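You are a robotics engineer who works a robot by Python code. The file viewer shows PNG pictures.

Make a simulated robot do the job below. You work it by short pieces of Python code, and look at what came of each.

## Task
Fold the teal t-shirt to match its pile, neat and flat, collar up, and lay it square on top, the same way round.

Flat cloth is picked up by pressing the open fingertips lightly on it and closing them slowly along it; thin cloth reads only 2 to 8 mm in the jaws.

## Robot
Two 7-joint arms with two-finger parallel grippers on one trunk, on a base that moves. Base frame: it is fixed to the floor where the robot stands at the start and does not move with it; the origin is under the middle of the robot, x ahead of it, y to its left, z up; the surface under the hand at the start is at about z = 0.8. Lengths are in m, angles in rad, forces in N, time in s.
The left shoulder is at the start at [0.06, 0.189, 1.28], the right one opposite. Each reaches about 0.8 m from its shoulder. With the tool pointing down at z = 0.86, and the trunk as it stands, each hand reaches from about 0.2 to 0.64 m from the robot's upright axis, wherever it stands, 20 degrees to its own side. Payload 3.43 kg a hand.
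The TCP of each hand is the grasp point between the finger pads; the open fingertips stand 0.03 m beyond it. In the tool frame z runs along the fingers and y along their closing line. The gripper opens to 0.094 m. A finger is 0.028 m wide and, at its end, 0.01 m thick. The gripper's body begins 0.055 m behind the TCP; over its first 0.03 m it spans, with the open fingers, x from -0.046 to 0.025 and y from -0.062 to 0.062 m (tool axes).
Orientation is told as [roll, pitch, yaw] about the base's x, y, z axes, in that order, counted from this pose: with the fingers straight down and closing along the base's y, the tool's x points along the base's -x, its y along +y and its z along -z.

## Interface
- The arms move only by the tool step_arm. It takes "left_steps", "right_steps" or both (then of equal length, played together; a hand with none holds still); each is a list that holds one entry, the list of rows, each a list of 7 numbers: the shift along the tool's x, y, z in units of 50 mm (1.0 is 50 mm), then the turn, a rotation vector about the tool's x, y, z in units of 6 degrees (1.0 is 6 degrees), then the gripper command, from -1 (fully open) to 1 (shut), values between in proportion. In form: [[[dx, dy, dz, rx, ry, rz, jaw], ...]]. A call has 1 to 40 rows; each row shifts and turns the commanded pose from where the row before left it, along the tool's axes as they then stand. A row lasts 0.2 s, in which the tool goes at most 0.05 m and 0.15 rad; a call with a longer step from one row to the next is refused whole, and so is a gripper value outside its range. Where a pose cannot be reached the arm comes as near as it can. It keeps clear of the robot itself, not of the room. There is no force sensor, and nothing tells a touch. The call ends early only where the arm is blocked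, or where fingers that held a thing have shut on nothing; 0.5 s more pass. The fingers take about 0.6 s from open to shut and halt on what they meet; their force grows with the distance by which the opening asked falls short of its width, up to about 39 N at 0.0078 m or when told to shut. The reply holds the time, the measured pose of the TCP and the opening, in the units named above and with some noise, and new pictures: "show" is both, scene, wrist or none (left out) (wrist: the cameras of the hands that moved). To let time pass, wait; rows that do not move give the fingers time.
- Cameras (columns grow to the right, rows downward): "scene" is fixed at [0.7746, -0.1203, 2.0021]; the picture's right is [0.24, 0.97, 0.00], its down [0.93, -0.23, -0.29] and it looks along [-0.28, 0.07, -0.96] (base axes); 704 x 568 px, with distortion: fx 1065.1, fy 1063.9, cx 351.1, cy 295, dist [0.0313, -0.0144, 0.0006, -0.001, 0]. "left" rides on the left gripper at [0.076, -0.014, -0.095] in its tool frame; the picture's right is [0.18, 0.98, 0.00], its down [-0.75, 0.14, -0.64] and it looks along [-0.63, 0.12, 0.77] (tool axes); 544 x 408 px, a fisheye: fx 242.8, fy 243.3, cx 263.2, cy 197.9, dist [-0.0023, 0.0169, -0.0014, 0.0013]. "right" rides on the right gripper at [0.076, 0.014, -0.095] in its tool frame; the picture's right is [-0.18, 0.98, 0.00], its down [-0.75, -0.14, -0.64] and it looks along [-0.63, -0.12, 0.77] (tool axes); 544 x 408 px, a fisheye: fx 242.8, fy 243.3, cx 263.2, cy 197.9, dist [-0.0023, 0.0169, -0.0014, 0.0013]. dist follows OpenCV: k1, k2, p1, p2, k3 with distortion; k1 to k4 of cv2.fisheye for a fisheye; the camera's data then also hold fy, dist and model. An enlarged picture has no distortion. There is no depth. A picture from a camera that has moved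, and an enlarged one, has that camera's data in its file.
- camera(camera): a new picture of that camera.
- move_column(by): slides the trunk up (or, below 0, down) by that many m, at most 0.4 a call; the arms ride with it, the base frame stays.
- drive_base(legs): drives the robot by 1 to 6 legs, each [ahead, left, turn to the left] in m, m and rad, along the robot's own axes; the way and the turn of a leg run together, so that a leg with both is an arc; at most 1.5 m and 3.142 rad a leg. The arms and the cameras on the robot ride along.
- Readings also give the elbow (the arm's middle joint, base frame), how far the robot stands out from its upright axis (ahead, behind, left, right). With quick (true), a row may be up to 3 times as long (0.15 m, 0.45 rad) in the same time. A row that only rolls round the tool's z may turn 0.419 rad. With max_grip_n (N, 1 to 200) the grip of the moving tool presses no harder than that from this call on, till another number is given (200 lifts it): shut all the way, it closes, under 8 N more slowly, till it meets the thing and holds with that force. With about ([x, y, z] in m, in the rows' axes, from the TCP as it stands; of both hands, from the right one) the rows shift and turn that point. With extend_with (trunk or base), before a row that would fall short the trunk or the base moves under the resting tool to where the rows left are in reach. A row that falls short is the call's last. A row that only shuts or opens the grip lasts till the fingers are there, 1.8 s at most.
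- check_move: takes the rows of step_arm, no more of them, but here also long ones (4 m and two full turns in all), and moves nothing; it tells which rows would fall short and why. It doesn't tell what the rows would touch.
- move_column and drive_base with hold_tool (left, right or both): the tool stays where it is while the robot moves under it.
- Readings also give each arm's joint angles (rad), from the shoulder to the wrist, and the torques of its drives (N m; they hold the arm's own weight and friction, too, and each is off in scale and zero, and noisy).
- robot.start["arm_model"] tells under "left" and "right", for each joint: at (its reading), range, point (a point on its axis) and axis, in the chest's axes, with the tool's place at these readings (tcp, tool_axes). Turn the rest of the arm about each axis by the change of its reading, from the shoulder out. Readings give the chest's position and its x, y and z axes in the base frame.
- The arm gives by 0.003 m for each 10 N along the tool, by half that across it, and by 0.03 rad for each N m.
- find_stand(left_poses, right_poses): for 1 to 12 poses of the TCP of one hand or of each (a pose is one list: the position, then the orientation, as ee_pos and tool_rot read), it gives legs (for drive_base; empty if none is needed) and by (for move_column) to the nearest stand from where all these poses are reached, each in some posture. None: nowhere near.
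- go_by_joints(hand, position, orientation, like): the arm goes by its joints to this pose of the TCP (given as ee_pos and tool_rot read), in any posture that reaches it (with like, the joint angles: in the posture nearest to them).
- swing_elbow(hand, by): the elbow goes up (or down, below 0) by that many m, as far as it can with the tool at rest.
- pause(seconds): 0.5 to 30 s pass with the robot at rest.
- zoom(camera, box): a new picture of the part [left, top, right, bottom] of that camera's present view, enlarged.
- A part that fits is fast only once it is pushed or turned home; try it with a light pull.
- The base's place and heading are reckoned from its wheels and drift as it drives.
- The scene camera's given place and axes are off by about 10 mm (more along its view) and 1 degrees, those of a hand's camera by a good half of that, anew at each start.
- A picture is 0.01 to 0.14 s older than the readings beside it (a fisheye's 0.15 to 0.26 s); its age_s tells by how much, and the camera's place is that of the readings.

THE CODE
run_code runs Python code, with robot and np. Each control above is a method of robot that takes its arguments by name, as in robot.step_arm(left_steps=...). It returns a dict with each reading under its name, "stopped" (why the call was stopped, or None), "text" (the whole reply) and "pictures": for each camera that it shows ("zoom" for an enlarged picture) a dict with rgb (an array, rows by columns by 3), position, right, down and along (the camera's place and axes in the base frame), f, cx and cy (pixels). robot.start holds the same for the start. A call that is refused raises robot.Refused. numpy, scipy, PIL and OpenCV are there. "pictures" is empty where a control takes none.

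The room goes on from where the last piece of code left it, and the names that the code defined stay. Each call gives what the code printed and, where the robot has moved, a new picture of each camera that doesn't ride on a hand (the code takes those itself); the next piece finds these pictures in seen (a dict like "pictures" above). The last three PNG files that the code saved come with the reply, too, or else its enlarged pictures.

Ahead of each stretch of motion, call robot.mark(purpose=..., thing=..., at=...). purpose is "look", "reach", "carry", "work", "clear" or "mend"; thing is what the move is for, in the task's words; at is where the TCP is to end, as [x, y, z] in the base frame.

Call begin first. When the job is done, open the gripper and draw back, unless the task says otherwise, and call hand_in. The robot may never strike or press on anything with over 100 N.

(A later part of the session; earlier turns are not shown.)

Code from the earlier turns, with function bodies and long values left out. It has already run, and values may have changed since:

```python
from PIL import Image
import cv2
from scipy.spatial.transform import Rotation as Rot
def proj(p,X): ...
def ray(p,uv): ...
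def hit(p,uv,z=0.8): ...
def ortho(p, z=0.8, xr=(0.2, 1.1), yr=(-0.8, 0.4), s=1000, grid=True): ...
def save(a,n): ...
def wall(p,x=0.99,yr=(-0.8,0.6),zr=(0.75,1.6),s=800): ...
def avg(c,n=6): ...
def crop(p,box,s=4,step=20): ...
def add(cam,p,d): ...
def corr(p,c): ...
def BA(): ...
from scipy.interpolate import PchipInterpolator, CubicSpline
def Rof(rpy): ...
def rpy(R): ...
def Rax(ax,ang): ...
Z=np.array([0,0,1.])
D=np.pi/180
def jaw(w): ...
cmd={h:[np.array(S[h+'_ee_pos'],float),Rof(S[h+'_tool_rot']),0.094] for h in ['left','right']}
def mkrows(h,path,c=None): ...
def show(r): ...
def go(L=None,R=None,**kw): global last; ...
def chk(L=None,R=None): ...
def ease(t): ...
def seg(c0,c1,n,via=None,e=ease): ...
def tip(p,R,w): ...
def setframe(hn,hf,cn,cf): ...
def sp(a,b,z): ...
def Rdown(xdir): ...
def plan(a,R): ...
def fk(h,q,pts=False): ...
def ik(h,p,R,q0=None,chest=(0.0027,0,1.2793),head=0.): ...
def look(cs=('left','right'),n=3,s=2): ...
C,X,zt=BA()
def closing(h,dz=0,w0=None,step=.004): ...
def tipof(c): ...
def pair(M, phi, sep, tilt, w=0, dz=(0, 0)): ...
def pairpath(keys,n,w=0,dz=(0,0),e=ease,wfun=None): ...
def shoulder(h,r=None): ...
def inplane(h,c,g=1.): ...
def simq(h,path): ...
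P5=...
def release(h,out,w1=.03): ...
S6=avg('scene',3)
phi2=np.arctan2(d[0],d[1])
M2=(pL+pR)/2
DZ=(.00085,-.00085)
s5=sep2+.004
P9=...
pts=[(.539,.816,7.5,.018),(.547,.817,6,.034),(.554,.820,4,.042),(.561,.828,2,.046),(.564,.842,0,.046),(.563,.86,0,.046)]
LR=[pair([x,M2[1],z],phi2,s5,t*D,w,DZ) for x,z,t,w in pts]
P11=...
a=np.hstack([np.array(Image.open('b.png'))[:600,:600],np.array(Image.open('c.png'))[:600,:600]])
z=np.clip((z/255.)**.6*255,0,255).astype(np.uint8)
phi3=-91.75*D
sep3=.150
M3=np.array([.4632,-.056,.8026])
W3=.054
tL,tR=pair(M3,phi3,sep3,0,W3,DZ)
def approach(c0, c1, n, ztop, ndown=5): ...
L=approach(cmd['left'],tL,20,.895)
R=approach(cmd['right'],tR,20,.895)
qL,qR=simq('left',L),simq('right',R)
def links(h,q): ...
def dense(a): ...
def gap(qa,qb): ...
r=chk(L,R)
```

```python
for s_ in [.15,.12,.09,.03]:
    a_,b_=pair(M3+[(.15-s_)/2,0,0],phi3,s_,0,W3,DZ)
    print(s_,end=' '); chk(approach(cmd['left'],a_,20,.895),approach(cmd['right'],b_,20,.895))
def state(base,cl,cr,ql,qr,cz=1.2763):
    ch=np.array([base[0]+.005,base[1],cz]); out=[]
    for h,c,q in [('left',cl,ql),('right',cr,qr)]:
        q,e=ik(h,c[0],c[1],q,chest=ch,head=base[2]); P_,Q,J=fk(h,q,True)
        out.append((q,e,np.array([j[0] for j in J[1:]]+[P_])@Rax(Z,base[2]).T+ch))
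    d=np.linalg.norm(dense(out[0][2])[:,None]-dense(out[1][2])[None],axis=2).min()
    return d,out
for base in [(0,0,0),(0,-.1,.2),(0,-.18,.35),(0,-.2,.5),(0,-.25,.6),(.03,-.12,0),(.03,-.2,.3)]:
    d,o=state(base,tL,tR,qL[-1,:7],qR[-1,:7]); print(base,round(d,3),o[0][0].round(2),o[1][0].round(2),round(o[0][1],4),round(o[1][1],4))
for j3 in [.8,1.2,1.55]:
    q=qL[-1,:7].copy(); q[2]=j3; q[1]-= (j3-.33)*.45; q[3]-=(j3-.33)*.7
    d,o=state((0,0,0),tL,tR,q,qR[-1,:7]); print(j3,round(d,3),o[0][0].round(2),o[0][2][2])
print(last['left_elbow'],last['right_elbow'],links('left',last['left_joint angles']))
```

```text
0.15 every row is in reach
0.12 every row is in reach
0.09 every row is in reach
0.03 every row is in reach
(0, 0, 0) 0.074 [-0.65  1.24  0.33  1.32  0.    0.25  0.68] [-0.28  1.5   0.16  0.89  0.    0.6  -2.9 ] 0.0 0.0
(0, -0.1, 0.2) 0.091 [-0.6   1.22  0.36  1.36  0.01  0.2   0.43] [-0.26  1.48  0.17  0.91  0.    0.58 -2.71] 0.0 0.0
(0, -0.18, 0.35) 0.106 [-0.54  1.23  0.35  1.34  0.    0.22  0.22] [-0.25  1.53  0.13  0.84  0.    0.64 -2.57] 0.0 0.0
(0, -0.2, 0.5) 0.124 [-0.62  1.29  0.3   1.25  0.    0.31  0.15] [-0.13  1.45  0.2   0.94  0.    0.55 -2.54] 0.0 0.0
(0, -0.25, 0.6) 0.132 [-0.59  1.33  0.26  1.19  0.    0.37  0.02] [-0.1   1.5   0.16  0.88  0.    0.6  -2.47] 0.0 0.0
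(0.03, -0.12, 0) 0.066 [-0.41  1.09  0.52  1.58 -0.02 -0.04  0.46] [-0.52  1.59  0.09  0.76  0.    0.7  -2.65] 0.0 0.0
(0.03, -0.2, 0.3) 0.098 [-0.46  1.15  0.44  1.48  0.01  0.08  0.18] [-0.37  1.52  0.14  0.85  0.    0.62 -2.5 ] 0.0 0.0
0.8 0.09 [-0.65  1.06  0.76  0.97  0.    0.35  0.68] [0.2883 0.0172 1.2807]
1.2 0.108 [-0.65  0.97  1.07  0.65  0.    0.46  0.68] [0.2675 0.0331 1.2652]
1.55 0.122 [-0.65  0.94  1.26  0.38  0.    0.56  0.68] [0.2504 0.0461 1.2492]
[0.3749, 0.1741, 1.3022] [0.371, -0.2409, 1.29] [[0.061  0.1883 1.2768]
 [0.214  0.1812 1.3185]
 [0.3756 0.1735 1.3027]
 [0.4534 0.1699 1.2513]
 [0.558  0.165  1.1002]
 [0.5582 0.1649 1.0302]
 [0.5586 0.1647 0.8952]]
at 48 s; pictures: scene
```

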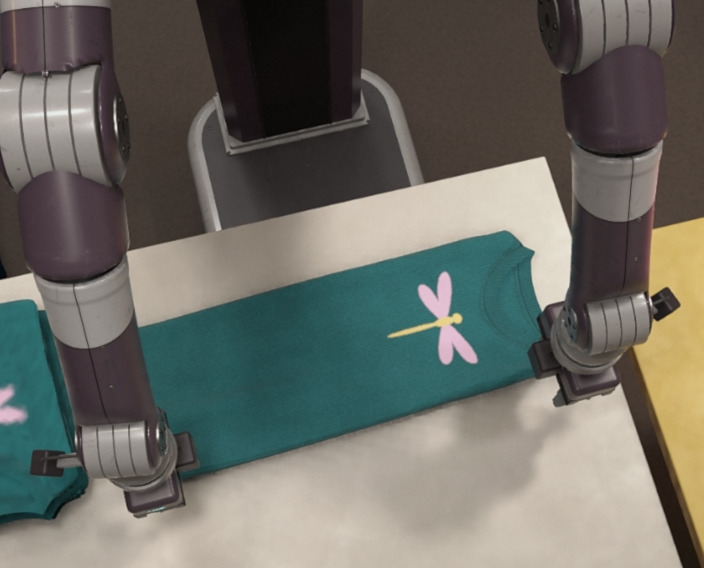

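```python
q=corr(P9['left'],C['left']); print('mat',hit(q,(111,150),0),hit(q,(214,176),0),hit(q,(205,238),0),'base',hit(q,(160,44),.2),hit(q,(225,129),.2),hit(q,(163,112),.2))
def simpair(base,L,R,ql,qr,every=2,cz=1.2763):
    for i,(a_,b_) in enumerate(zip(L,R)):
        d,o=state(base,a_,b_,ql,qr,cz); ql,qr=o[0][0],o[1][0]
        if i%every==every-1 or i==len(L)-1: print(i,'gap %.3f'%d,ql.round(2),'%.3f'%o[0][1],qr.round(2),'%.3f'%o[1][1])
    return ql,qr
bA=(0,-.2,.5)
d,o=state(bA,tL,tR,qL[-1,:7],qR[-1,:7])
kl=[[*M3,phi3,sep3,0],[M3[0],M3[1],.92,phi3,sep3,0],[M3[0]-.005,M3[1]-.005,1.03,phi3+.05,sep3,0],[.47,-.05,1.10,phi3+.45,sep3,0],[.48,-.04,1.125,-.65,sep3,0]]
L,R=pairpath(kl,20); ql,qr=simpair(bA,L,R,o[0][0],o[1][0])
for bB in [(0,-.32,-.15)]:
    T=Rax(Z,bB[2]-bA[2]); Mb=T@(np.array(kl[-1][:3])-[bA[0],bA[1],0])+[bB[0],bB[1],0]; ph=kl[-1][3]-(bB[2]-bA[2]); print(Mb,ph)
    kd=[[*Mb,ph,sep3,0],[.57,-.465,1.12,0,sep3,-12*D],[.62,-.465,1.095,0,sep3,-20*D],[.58,-.465,1.06,0,sep3,-22*D],[.47,-.465,.965,0,sep3,-28*D],[.38,-.465,.89,0,sep3,-33*D],[.35,-.465,.875,0,sep3,-35*D]]
    L,R=pairpath(kd,30); simpair(bB,L,R,ql,qr)
```

```text
mat [-0.795  -0.6464  0.    ] [ 0.0087 -0.617   0.    ] [-0.0245 -1.2071  0.    ] base [-0.2389  0.1168  0.2   ] [ 0.0996 -0.2053  0.2   ] [-0.2087 -0.1913  0.2   ]
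1 gap 0.125 [-0.62  1.25  0.3   1.28  0.    0.31  0.15] 0.000 [-0.13  1.4   0.21  0.98  0.    0.55 -2.54] 0.000
3 gap 0.127 [-0.62  1.15  0.31  1.36  0.    0.33  0.15] 0.000 [-0.13  1.29  0.22  1.07  0.    0.55 -2.55] 0.000
5 gap 0.130 [-0.62  1.01  0.3   1.46  0.    0.37  0.15] 0.000 [-0.13  1.15  0.23  1.18  0.    0.58 -2.55] 0.000
7 gap 0.131 [-0.62  0.86  0.28  1.56  0.    0.44  0.15] 0.000 [-0.13  1.    0.23  1.28  0.    0.63 -2.54] 0.000
9 gap 0.127 [-0.63  0.71  0.25  1.64  0.    0.54  0.12] 0.000 [-0.12  0.85  0.21  1.38  0.    0.71 -2.52] 0.000
11 gap 0.127 [-0.6   0.62  0.2   1.67  0.    0.65 -0.01] 0.000 [-0.11  0.75  0.18  1.41  0.    0.8  -2.42] 0.000
13 gap 0.134 [-0.54  0.59  0.16  1.63  0.    0.76 -0.32] 0.000 [-0.09  0.69  0.15  1.43  0.    0.86 -2.2 ] 0.000
15 gap 0.144 [-0.49  0.61  0.12  1.57  0.    0.84 -0.62] 0.000 [-0.07  0.64  0.15  1.47  0.    0.89 -1.96] 0.000
17 gap 0.149 [-0.46  0.65  0.09  1.49  0.    0.91 -0.88] 0.000 [-0.06  0.59  0.15  1.52  0.    0.88 -1.75] 0.000
19 gap 0.150 [-0.44  0.68  0.06  1.47  0.    0.93 -0.98] 0.000 [-0.06  0.57  0.16  1.53  0.    0.88 -1.66] 0.000
[ 0.479  -0.4831  1.125 ] 0.0
1 gap 0.150 [-0.44  0.7   0.04  1.47 -0.01  0.93 -0.97] 0.000 [-0.06  0.58  0.15  1.52  0.    0.87 -1.66] 0.000
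3 gap 0.150 [-0.43  0.71  0.04  1.44 -0.03  0.91 -0.98] 0.000 [-0.07  0.61  0.15  1.49  0.01  0.86 -1.65] 0.000
5 gap 0.150 [-0.4   0.74  0.03  1.41 -0.07  0.87 -0.98] 0.000 [-0.09  0.65  0.13  1.43  0.01  0.82 -1.64] 0.000
7 gap 0.150 [-0.38  0.78  0.03  1.36 -0.12  0.82 -0.97] 0.000 [-0.1   0.7   0.12  1.36  0.01  0.77 -1.63] 0.000
9 gap 0.150 [-0.36  0.85  0.02  1.28 -0.2   0.75 -0.93] 0.000 [-0.1   0.78  0.11  1.28  0.02  0.69 -1.63] 0.000
11 gap 0.150 [-0.36  0.89  0.05  1.28 -0.3   0.63 -0.85] 0.000 [-0.1   0.82  0.14  1.27  0.03  0.55 -1.65] 0.000
13 gap 0.150 [-0.41  0.77  0.19  1.46 -0.51  0.43 -0.57] 0.000 [-0.1   0.7   0.27  1.49  0.07  0.29 -1.69] 0.000
15 gap 0.150 [-0.47  0.64  0.47  1.48 -0.89  0.32 -0.12] 0.000 [-0.09  0.55  0.56  1.53  0.31  0.08 -1.94] 0.000
17 gap 0.150 [-0.54  0.47  0.88  1.32 -1.23  0.31  0.29] 0.000 [-0.08  0.2   1.28  1.15  0.54  0.06 -2.17] 0.000
19 gap 0.150 [-0.62  0.35  1.21  1.16 -1.44  0.34  0.57] 0.000 [-0.07  0.22  1.3   1.31 -0.21 -0.19 -1.44] 0.000
21 gap 0.150 [-0.71  0.31  1.44  1.03 -1.57  0.39  0.78] 0.000 [-0.06  0.22  1.42  1.33 -0.13 -0.35 -1.52] 0.000
23 gap 0.150 [-0.79  0.31  1.58  0.93 -1.64  0.44  0.93] 0.000 [-0.05  0.25  1.51  1.33 -0.11 -0.5  -1.56] 0.000
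25 gap 0.150 [-0.87  0.34  1.63  0.9  -1.69  0.49  1.07] 0.000 [-0.03  0.27  1.58  1.33 -0.11 -0.62 -1.58] 0.000
27 gap 0.150 [-0.93  0.37  1.63  0.92 -1.73  0.53  1.18] 0.000 [-0.02  0.28  1.63  1.33 -0.11 -0.7  -1.59] 0.000
29 gap 0.150 [-0.96  0.38  1.63  0.92 -1.73  0.54  1.21] 0.000 [-0.01  0.3   1.63  1.34 -0.12 -0.74 -1.6 ] 0.000
at 48 s; pictures: none, as the robot has not moved
```

```python
def leg(b0,b1):
    th=b1[2]-b0[2]; d=Rax(Z,-b0[2])[:2,:2]@(np.array(b1[:2])-b0[:2])
    V=np.eye(2) if abs(th)<1e-4 else np.array([[np.sin(th),-(1-np.cos(th))],[1-np.cos(th),np.sin(th)]])/th
    return [*map(float,np.linalg.solve(V,d)),float(th)]
def drive(b1):
    global last
    b0=np.array(last['robot x, y, heading']); r=robot.drive_base(legs=[leg(b0,b1)]); last=r
    b=np.array(r['robot x, y, heading']); T=Rax(Z,b[2]-b0[2])
    for h in cmd: cmd[h]=[T@(cmd[h][0]-[b0[0],b0[1],0])+[b[0],b[1],0],T@cmd[h][1],cmd[h][2]]
    show(r); 
    if r['stopped']: print(r['text'])
    return r
print(leg(np.array(last['robot x, y, heading']),bA))
robot.mark(purpose='reach',thing='teal t-shirt: middle of the folded strip',at=list(map(float,tL[0])))
drive(bA)
P12=look()
S12=avg('scene',3); save(ortho(corr(S12,C['scene']),z=.81,xr=(.28,.68),yr=(-.4,.25),s=2000),'a.png')
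```

```text
[-0.04738219862390194, -0.19699850590270457, 0.499]
t 50.5 stopped None
left [0.4146 0.2145 0.8925] err mm [1.4 1.1 1.6] rot [-0.001  0.002  0.004] open 0.046 
   q [-0.047, 1.307, 0.148, 1.08, 0.002, 0.606, -1.513] tau [0.4, -17.78, -9.08, -3.6, -0.16, 0.01, -0.03]
right [ 0.63   -0.1675  0.8897] err mm [2.6 1.7 0.6] rot [0.    0.    0.005] open 0.0457 
   q [0.168, 1.339, 0.162, 0.983, 0.0, 0.656, -1.751] tau [-0.64, -16.64, -10.04, -4.15, 0.07, -0.08, 0.0]
chest [0.0073, -0.1982, 1.2763] base [-0.0028, -0.2006, 0.5]
at 51 s; pictures: scene, left.png, right.png, a.png
```

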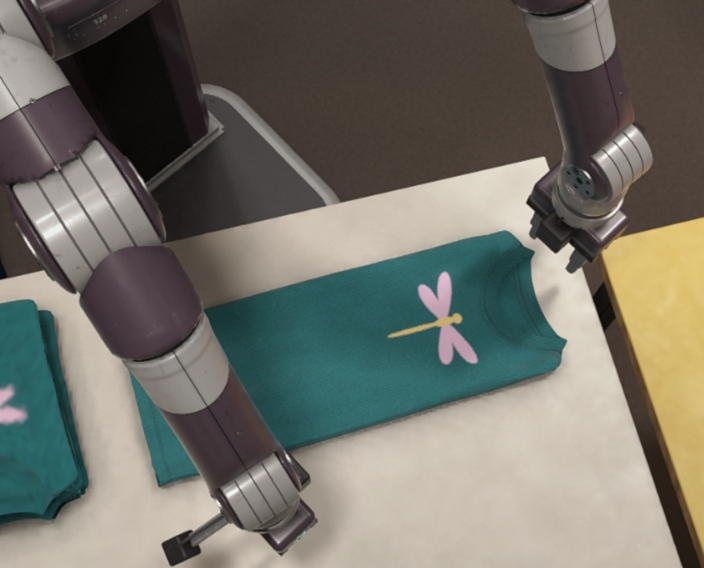

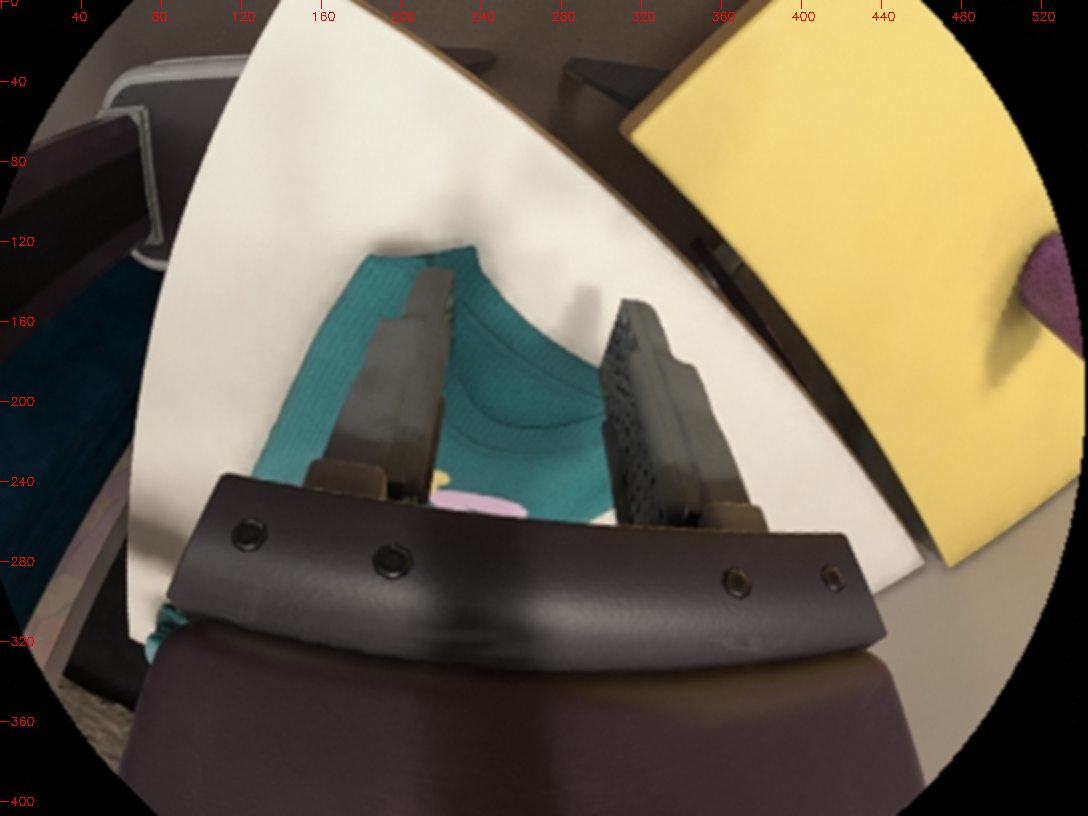

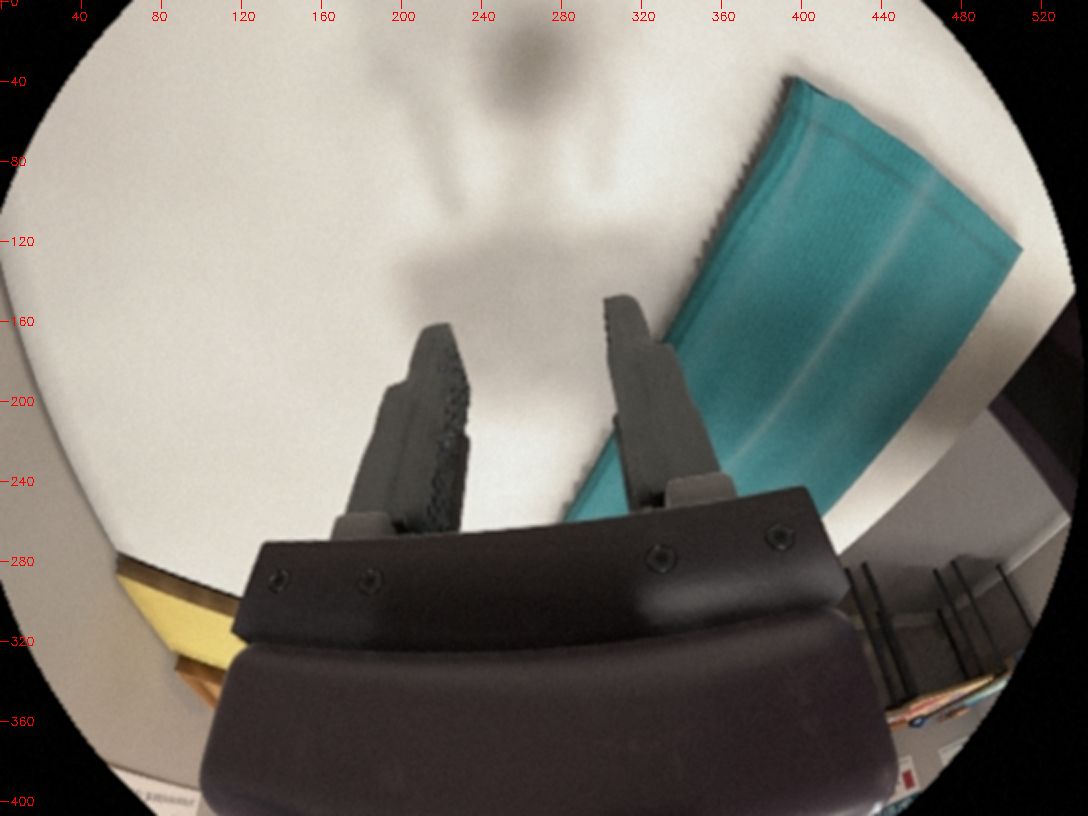

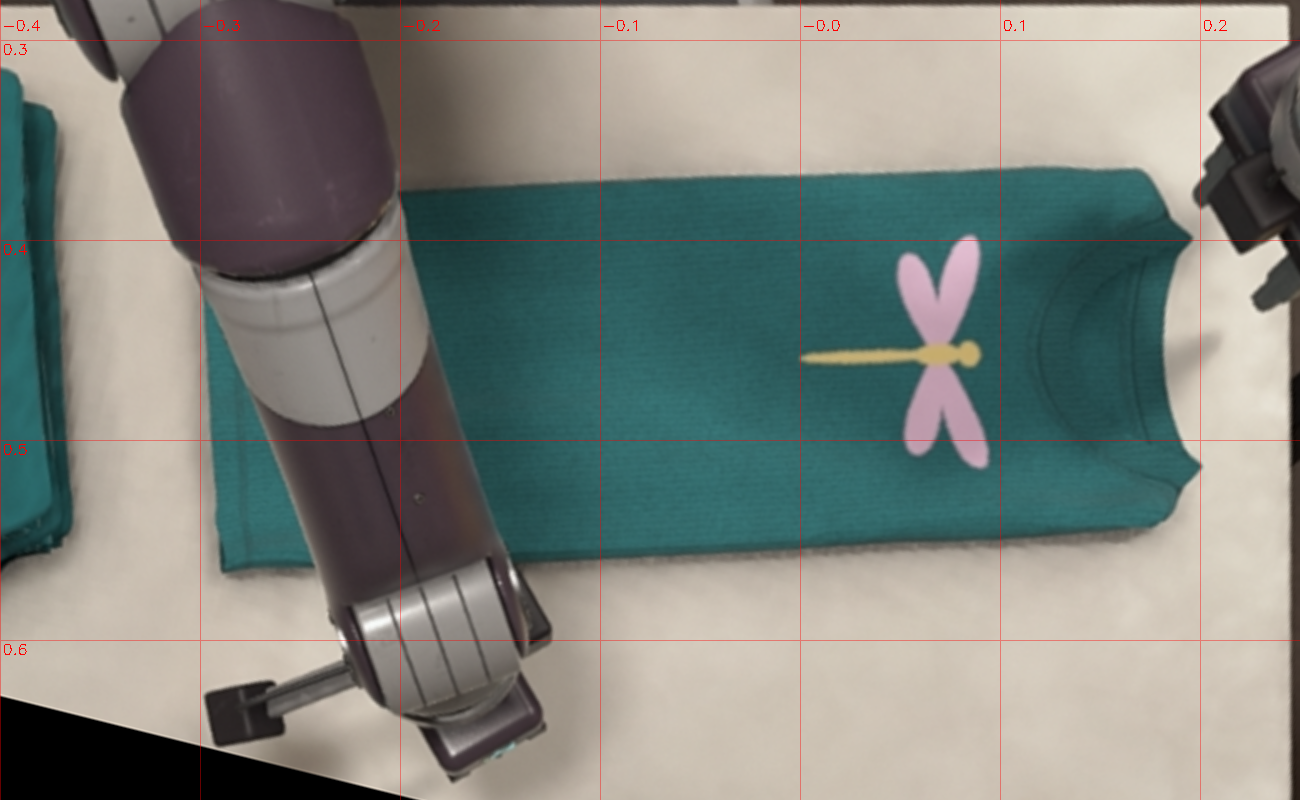

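```python
def resync(h):
    th=last['robot x, y, heading'][2]
    cmd[h][0]=np.array(last[h+'_ee_pos'])+.0012*np.array([np.cos(th),np.sin(th),0])-.0011*Z; cmd[h][1]=Rof(last[h+'_tool_rot'])
resync('left');resync('right')
qr_,ql_=corr(P12['right'],C['right']),corr(P12['left'],C['left'])
print('now hem far',hit(qr_,(396,37),.81),'hem near',hit(qr_,(511,124),.808),'collar',hit(ql_,(237,122.5),.808))
qr0,ql0=corr(P11['right'],C['right']),corr(P11['left'],C['left'])
print('was hem far',hit(qr0,(264,119),.81),'hem near',hit(qr0,(461,94.5),.808),'collar',hit(ql0,(79.5,67.5),.808))
save(ortho(qr_,z=.808,xr=(.3,.7),yr=(-.4,.25),s=2000),'b.png'); save(ortho(ql_,z=.808,xr=(.25,.65),yr=(-.35,.3),s=2000),'c.png')
```

```text
now hem far [ 0.5709 -0.2848  0.81  ] hem near [ 0.3855 -0.299   0.808 ] collar [0.3969 0.2035 0.808 ]
was hem far [ 0.5643 -0.2903  0.81  ] hem near [ 0.38   -0.3019  0.808 ] collar [0.4008 0.199  0.808 ]
at 51 s; pictures: b.png, c.png
```

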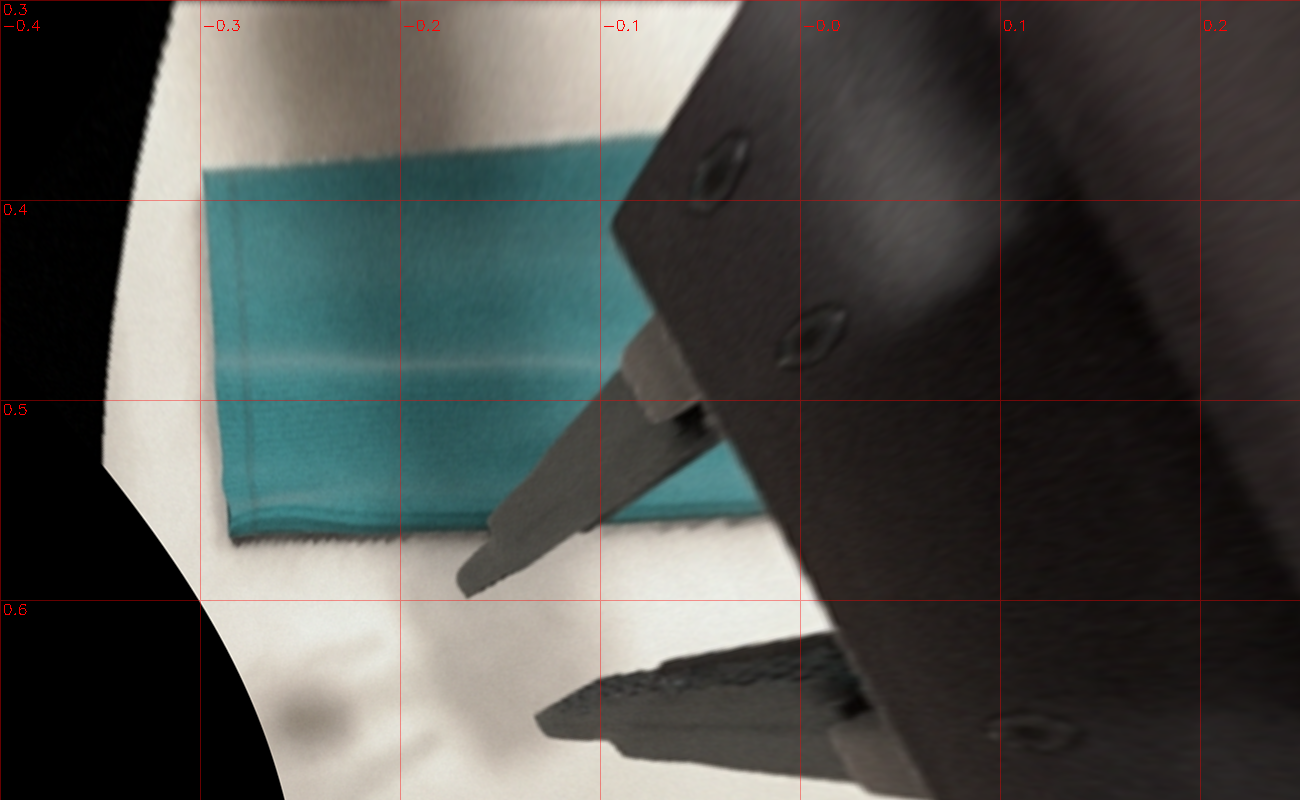

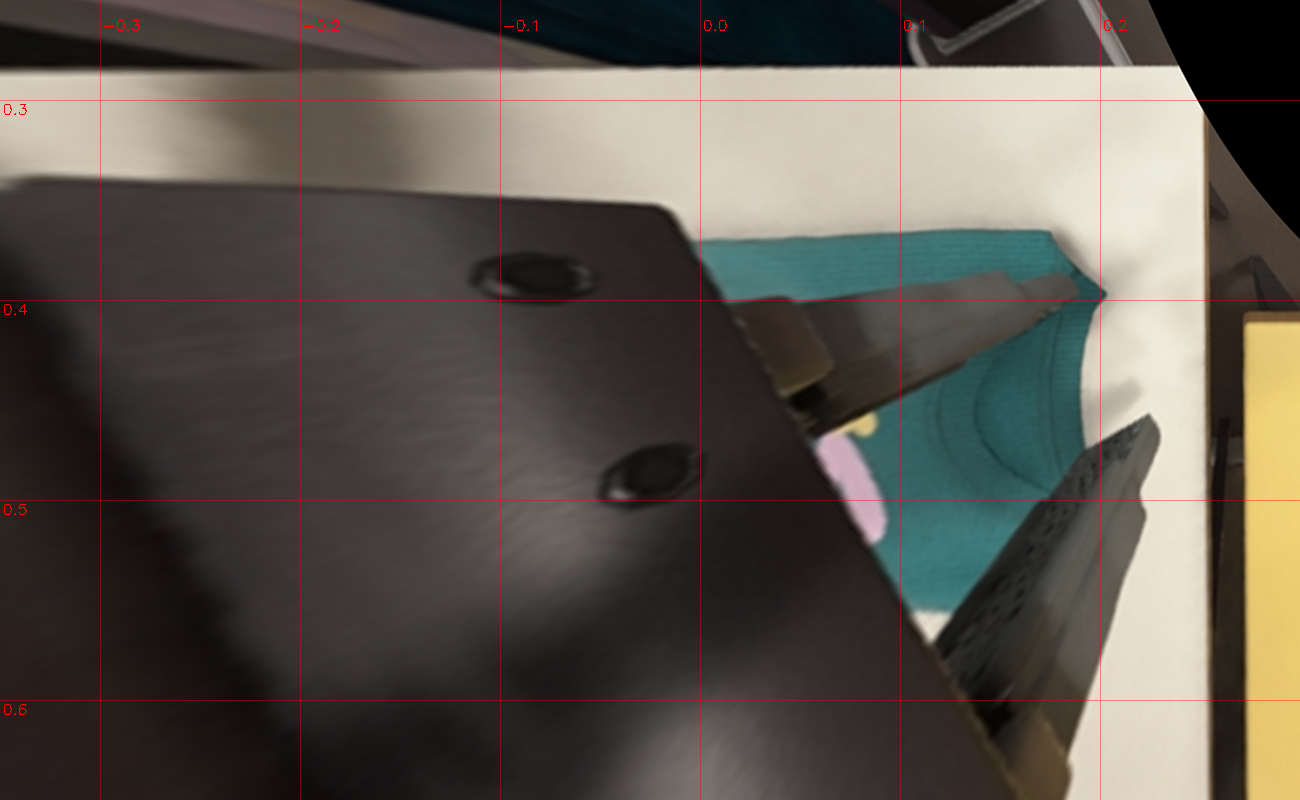

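```python
M3=np.array([.4652,-.052,.8026])
hL,hR=pair(M3+[0,0,.027],phi3,sep3,0,W3,DZ)
L=seg(cmd['left'],hL,14,via=(cmd['left'][0]+hL[0])/2*[1,1,0]+[0,-.06,.9]); R=seg(cmd['right'],hR,14,via=(cmd['right'][0]+hR[0])/2*[1,1,0]+[0,.02,.9])
simpair(last['robot x, y, heading'],L,R,np.array(last['left_joint angles']),np.array(last['right_joint angles']),3)
r=chk(L,R)
if 'every row' in r['text']:
    robot.mark(purpose='reach',thing='teal t-shirt: both edges at the middle of the strip',at=list(map(float,hL[0]-[0,0,.027])))
    go(L,R); P13=look(); print(gap(last['left_joint angles'],last['right_joint angles']))
```

```text
2 gap 0.374 [-0.12  1.27  0.18  1.14  0.    0.55 -1.31] 0.000 [ 0.12  1.37  0.14  0.95 -0.    0.68 -1.84] 0.000
5 gap 0.265 [-0.3   1.17  0.26  1.29  0.    0.43 -0.83] 0.000 [ 0.03  1.34  0.17  0.99 -0.    0.65 -2.05] 0.000
8 gap 0.175 [-0.48  1.16  0.29  1.33  0.    0.36 -0.31] 0.000 [-0.06  1.34  0.19  1.    0.    0.61 -2.3 ] 0.000
11 gap 0.134 [-0.59  1.2   0.3   1.31  0.    0.34  0.06] 0.000 [-0.12  1.37  0.19  0.99  0.    0.58 -2.5 ] 0.000
13 gap 0.125 [-0.61  1.21  0.3   1.3   0.    0.33  0.14] 0.000 [-0.13  1.38  0.2   0.99  0.    0.58 -2.54] 0.000
every row is in reach
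t 53.7 stopped None
left [ 0.3891 -0.0542  0.8619] err mm [-1.1  0.1  1.4] rot [ 0.     0.    -0.005] open 0.052 
   q [-0.621, 1.175, 0.328, 1.323, -0.003, 0.314, 0.148] tau [0.47, -16.67, -7.36, -2.07, -0.07, -0.04, -0.15]
right [ 0.5384 -0.0498  0.8598] err mm [-1.8 -0.1  1. ] rot [-0.     0.003 -0.001] open 0.0527 
   q [-0.129, 1.332, 0.234, 1.033, 0.002, 0.543, -2.539] tau [-0.37, -17.12, -9.04, -3.42, 0.11, -0.27, 0.04]
chest [0.0065, -0.1982, 1.2765] base [-0.0028, -0.2007, 0.5]
(np.float64(0.12671959213245573), array([ 0.367 , -0.226 ,  1.2275]), array([ 0.4083, -0.3424,  1.2557]))
at 54 s; pictures: scene, left.png, right.png
```

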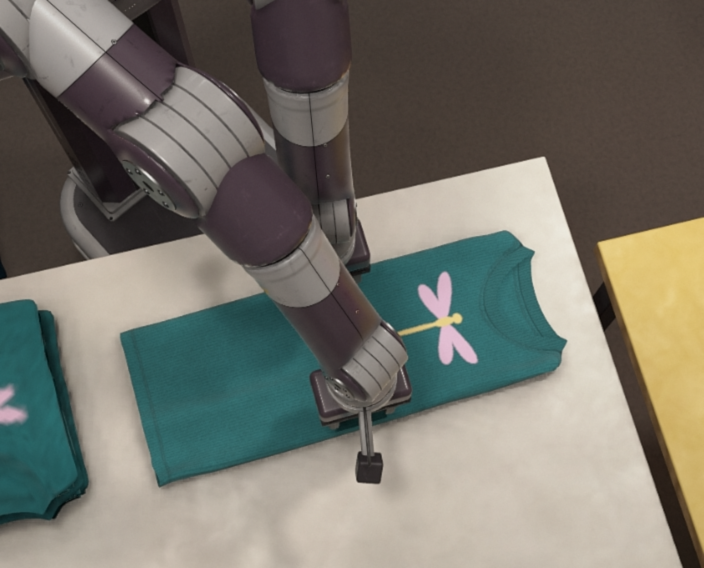

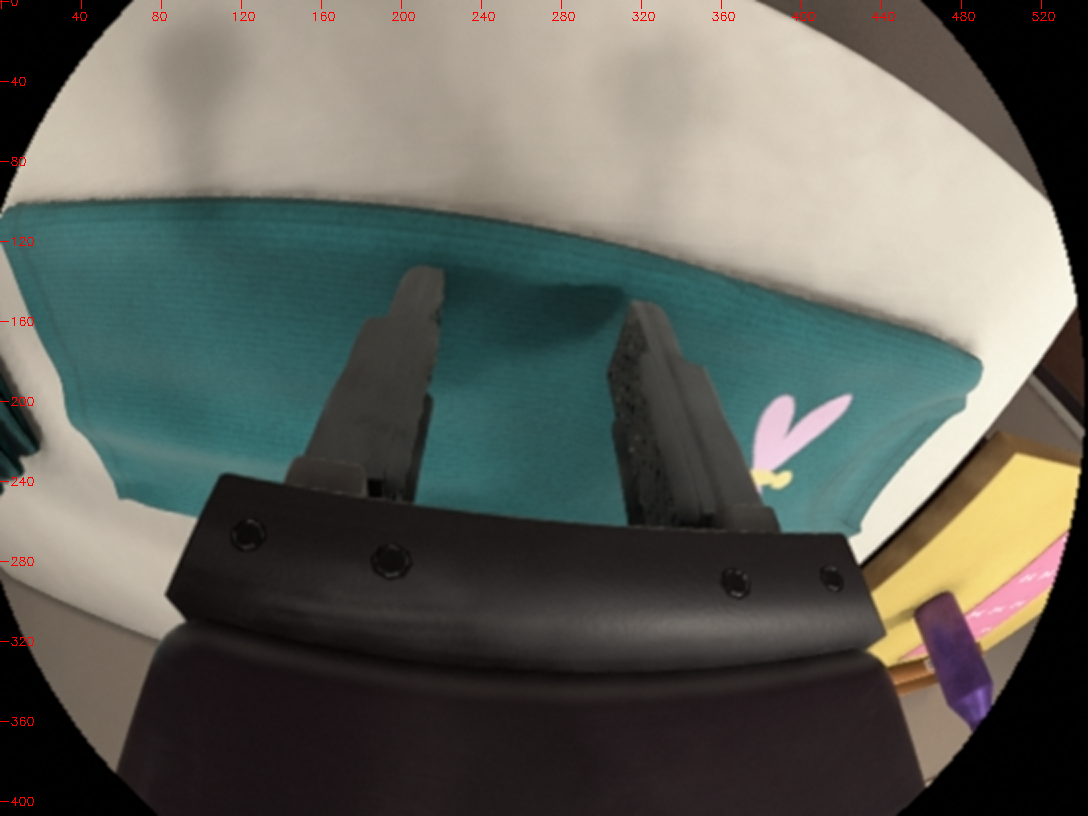

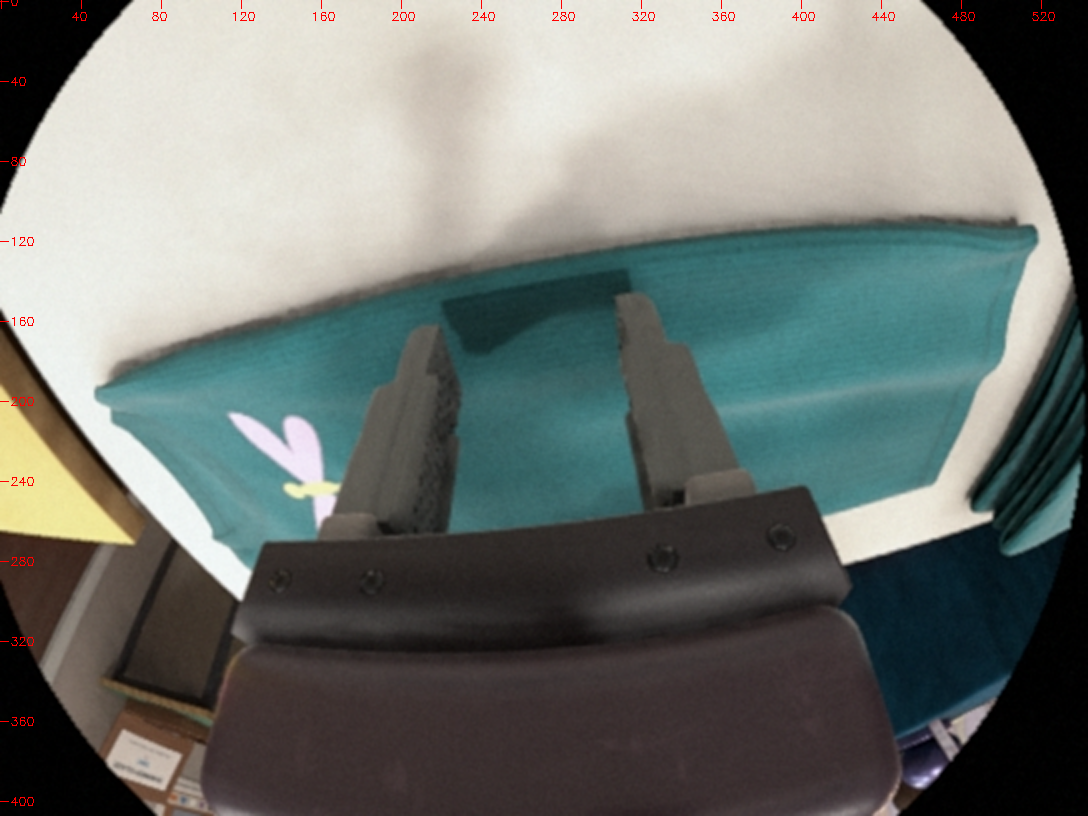

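```python
outs=[]
for h in ['left','right']:
    q=corr(P13[h],C[h]); o=ortho(q,z=.81,xr=(.33,.6),yr=(-.35,.25),s=2000)
    pos=np.array(last[h+'_ee_pos']); Rm=Rof(last[h+'_tool_rot'])
    for sy in [-1,1]:
        pts=np.array([pos+Rm@[x,sy*y,0] for x,y in [(-.014,.026),(.014,.026),(.014,.036),(-.014,.036)]])
        cv2.polylines(o,[np.stack([(pts[:,1]+.35)*2000,(pts[:,0]-.33)*2000],1).astype(np.int32)],True,(255,255,0),1)
    outs.append(o)
save(np.vstack(outs),'a.png')
```

```text
at 54 s; pictures: a.png
```

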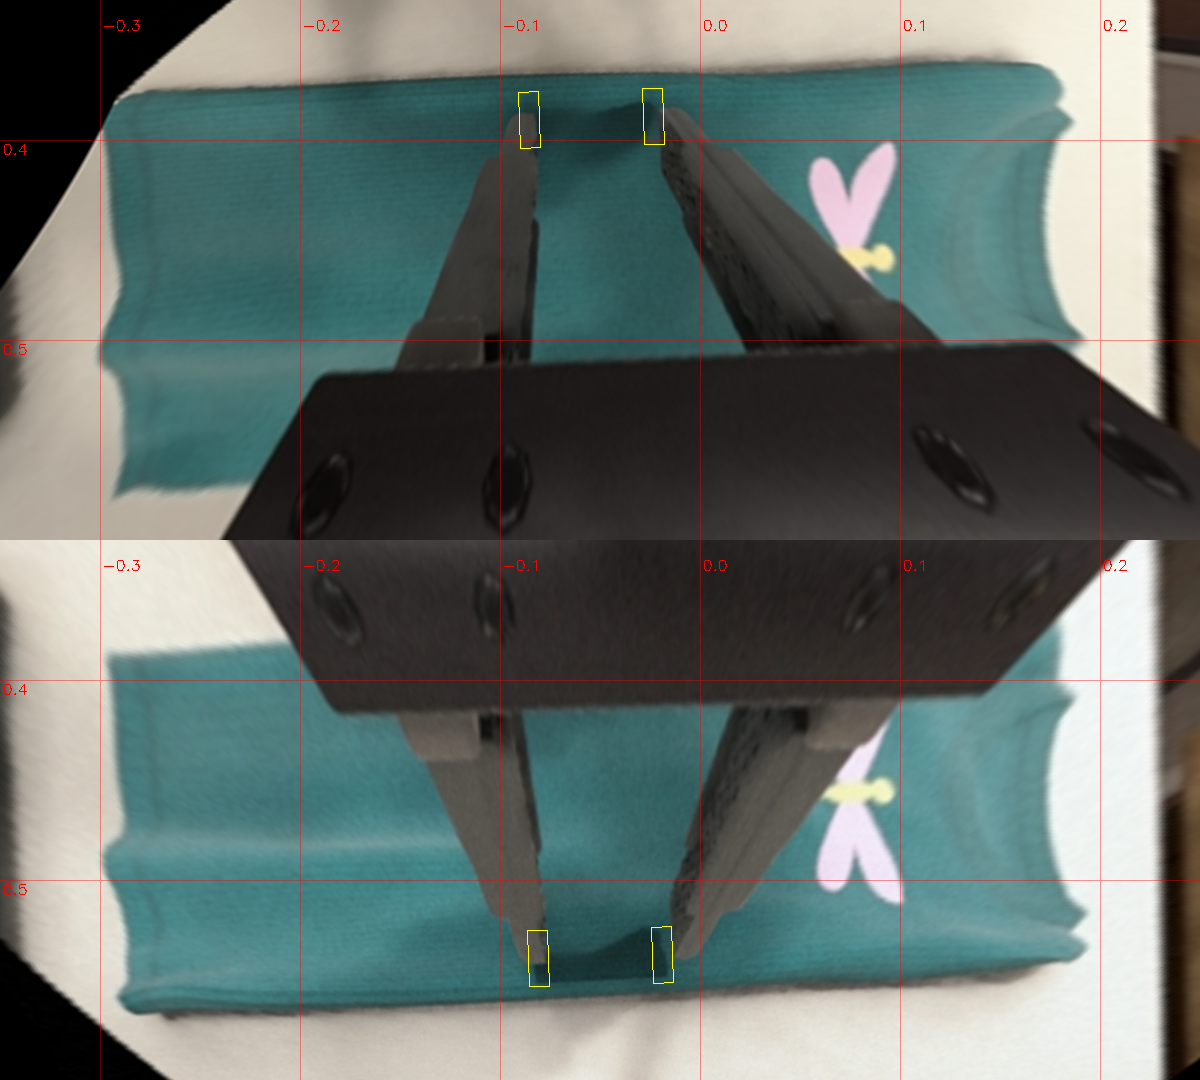

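```python
M3=np.array([.4635,-.0525,.8026])
tL,tR=pair(M3,phi3,sep3,0,W3,DZ)
go(seg(cmd['left'],tL,5),seg(cmd['right'],tR,5))
P14=look()
```

```text
t 55.2 stopped None
left [ 0.3878 -0.0553  0.8363] err mm [-0.7 -0.5  2.9] rot [ 0.    -0.001 -0.007] open 0.052 
   q [-0.623, 1.253, 0.325, 1.26, -0.002, 0.3, 0.148] tau [0.57, -14.32, -5.69, -0.83, -0.09, 0.11, -0.11]
right [ 0.5373 -0.0501  0.8344] err mm [-1.2  0.1  2.7] rot [-0.     0.003 -0.003] open 0.0527 
   q [-0.129, 1.422, 0.218, 0.958, 0.003, 0.543, -2.539] tau [-0.65, -14.99, -8.47, -3.38, -0.01, -0.2, 0.08]
chest [0.0057, -0.1983, 1.2764] base [-0.0028, -0.2007, 0.5]
at 55 s; pictures: scene, left.png, right.png
```

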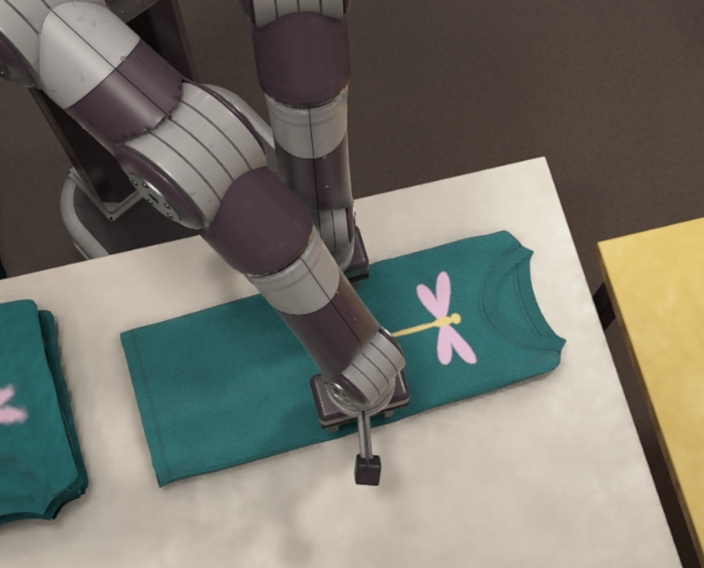

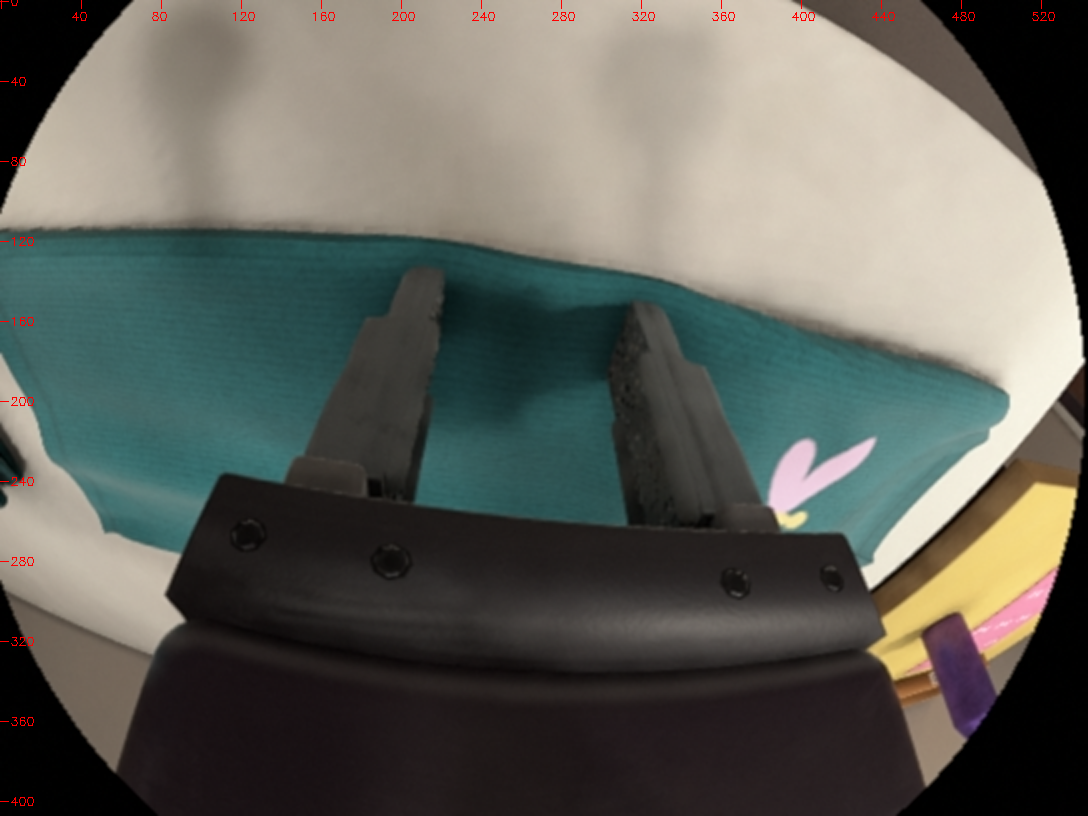

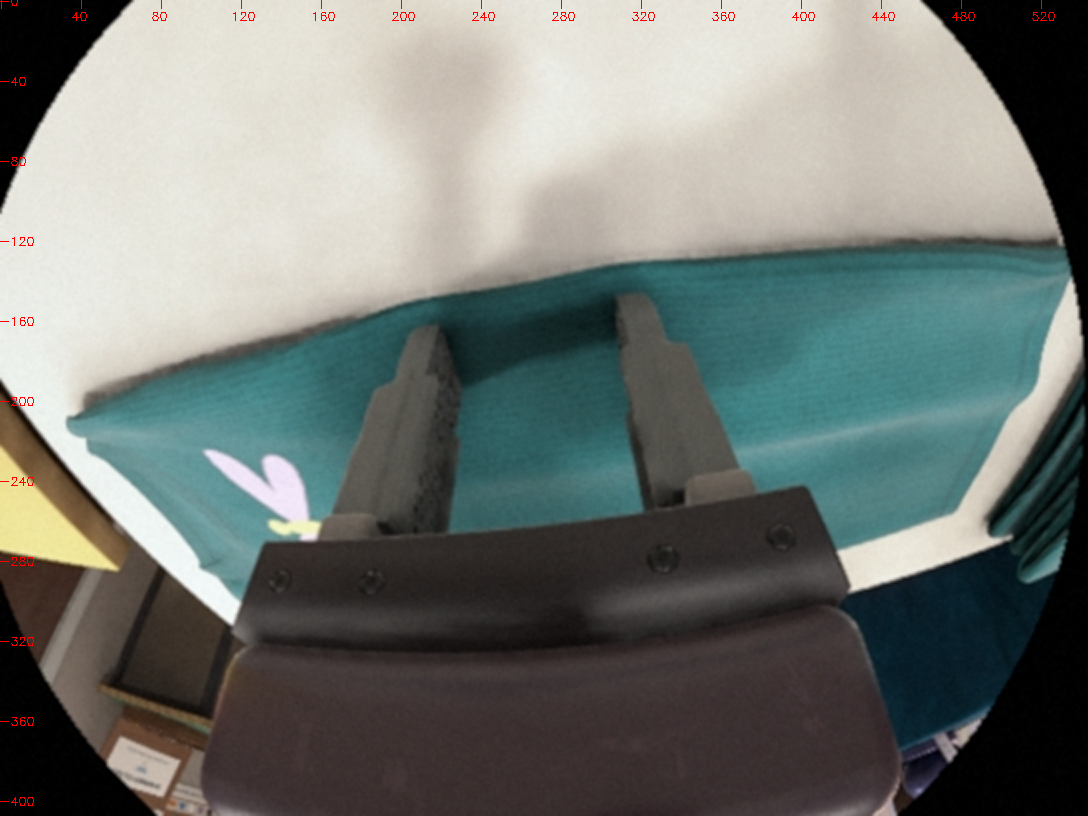

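```python
def closing2(h,dz):
    p,Rm,w=cmd[h]; return [(p+[0,0,dz],Rm,x) for x in [.046,.039,.032,.025,.018,0,0]]
robot.mark(purpose='work',thing='teal t-shirt: pinch the cross fold',at=list(map(float,cmd['left'][0])))
go(closing2('left',-.0004),closing2('right',-.0002))
P15=look()
```

```text
t 62.9 stopped None
left [ 0.3879 -0.0553  0.8364] err mm [-0.6 -0.5  3.3] rot [ 0.002  0.    -0.003] open 0.0088 
   q [-0.623, 1.257, 0.323, 1.255, -0.009, 0.307, 0.159] tau [0.24, -13.06, -5.54, -0.83, -0.13, 0.12, -0.12]
right [ 0.5371 -0.0503  0.8348] err mm [-1.4 -0.1  3.2] rot [ 0.005  0.002 -0.002] open 0.0057 
   q [-0.127, 1.419, 0.222, 0.962, 0.009, 0.538, -2.546] tau [-0.24, -14.07, -7.52, -2.94, -0.04, -0.32, 0.03]
chest [0.0053, -0.1986, 1.2762] base [-0.0028, -0.2007, 0.5]
at 63 s; pictures: scene, left.png, right.png
```

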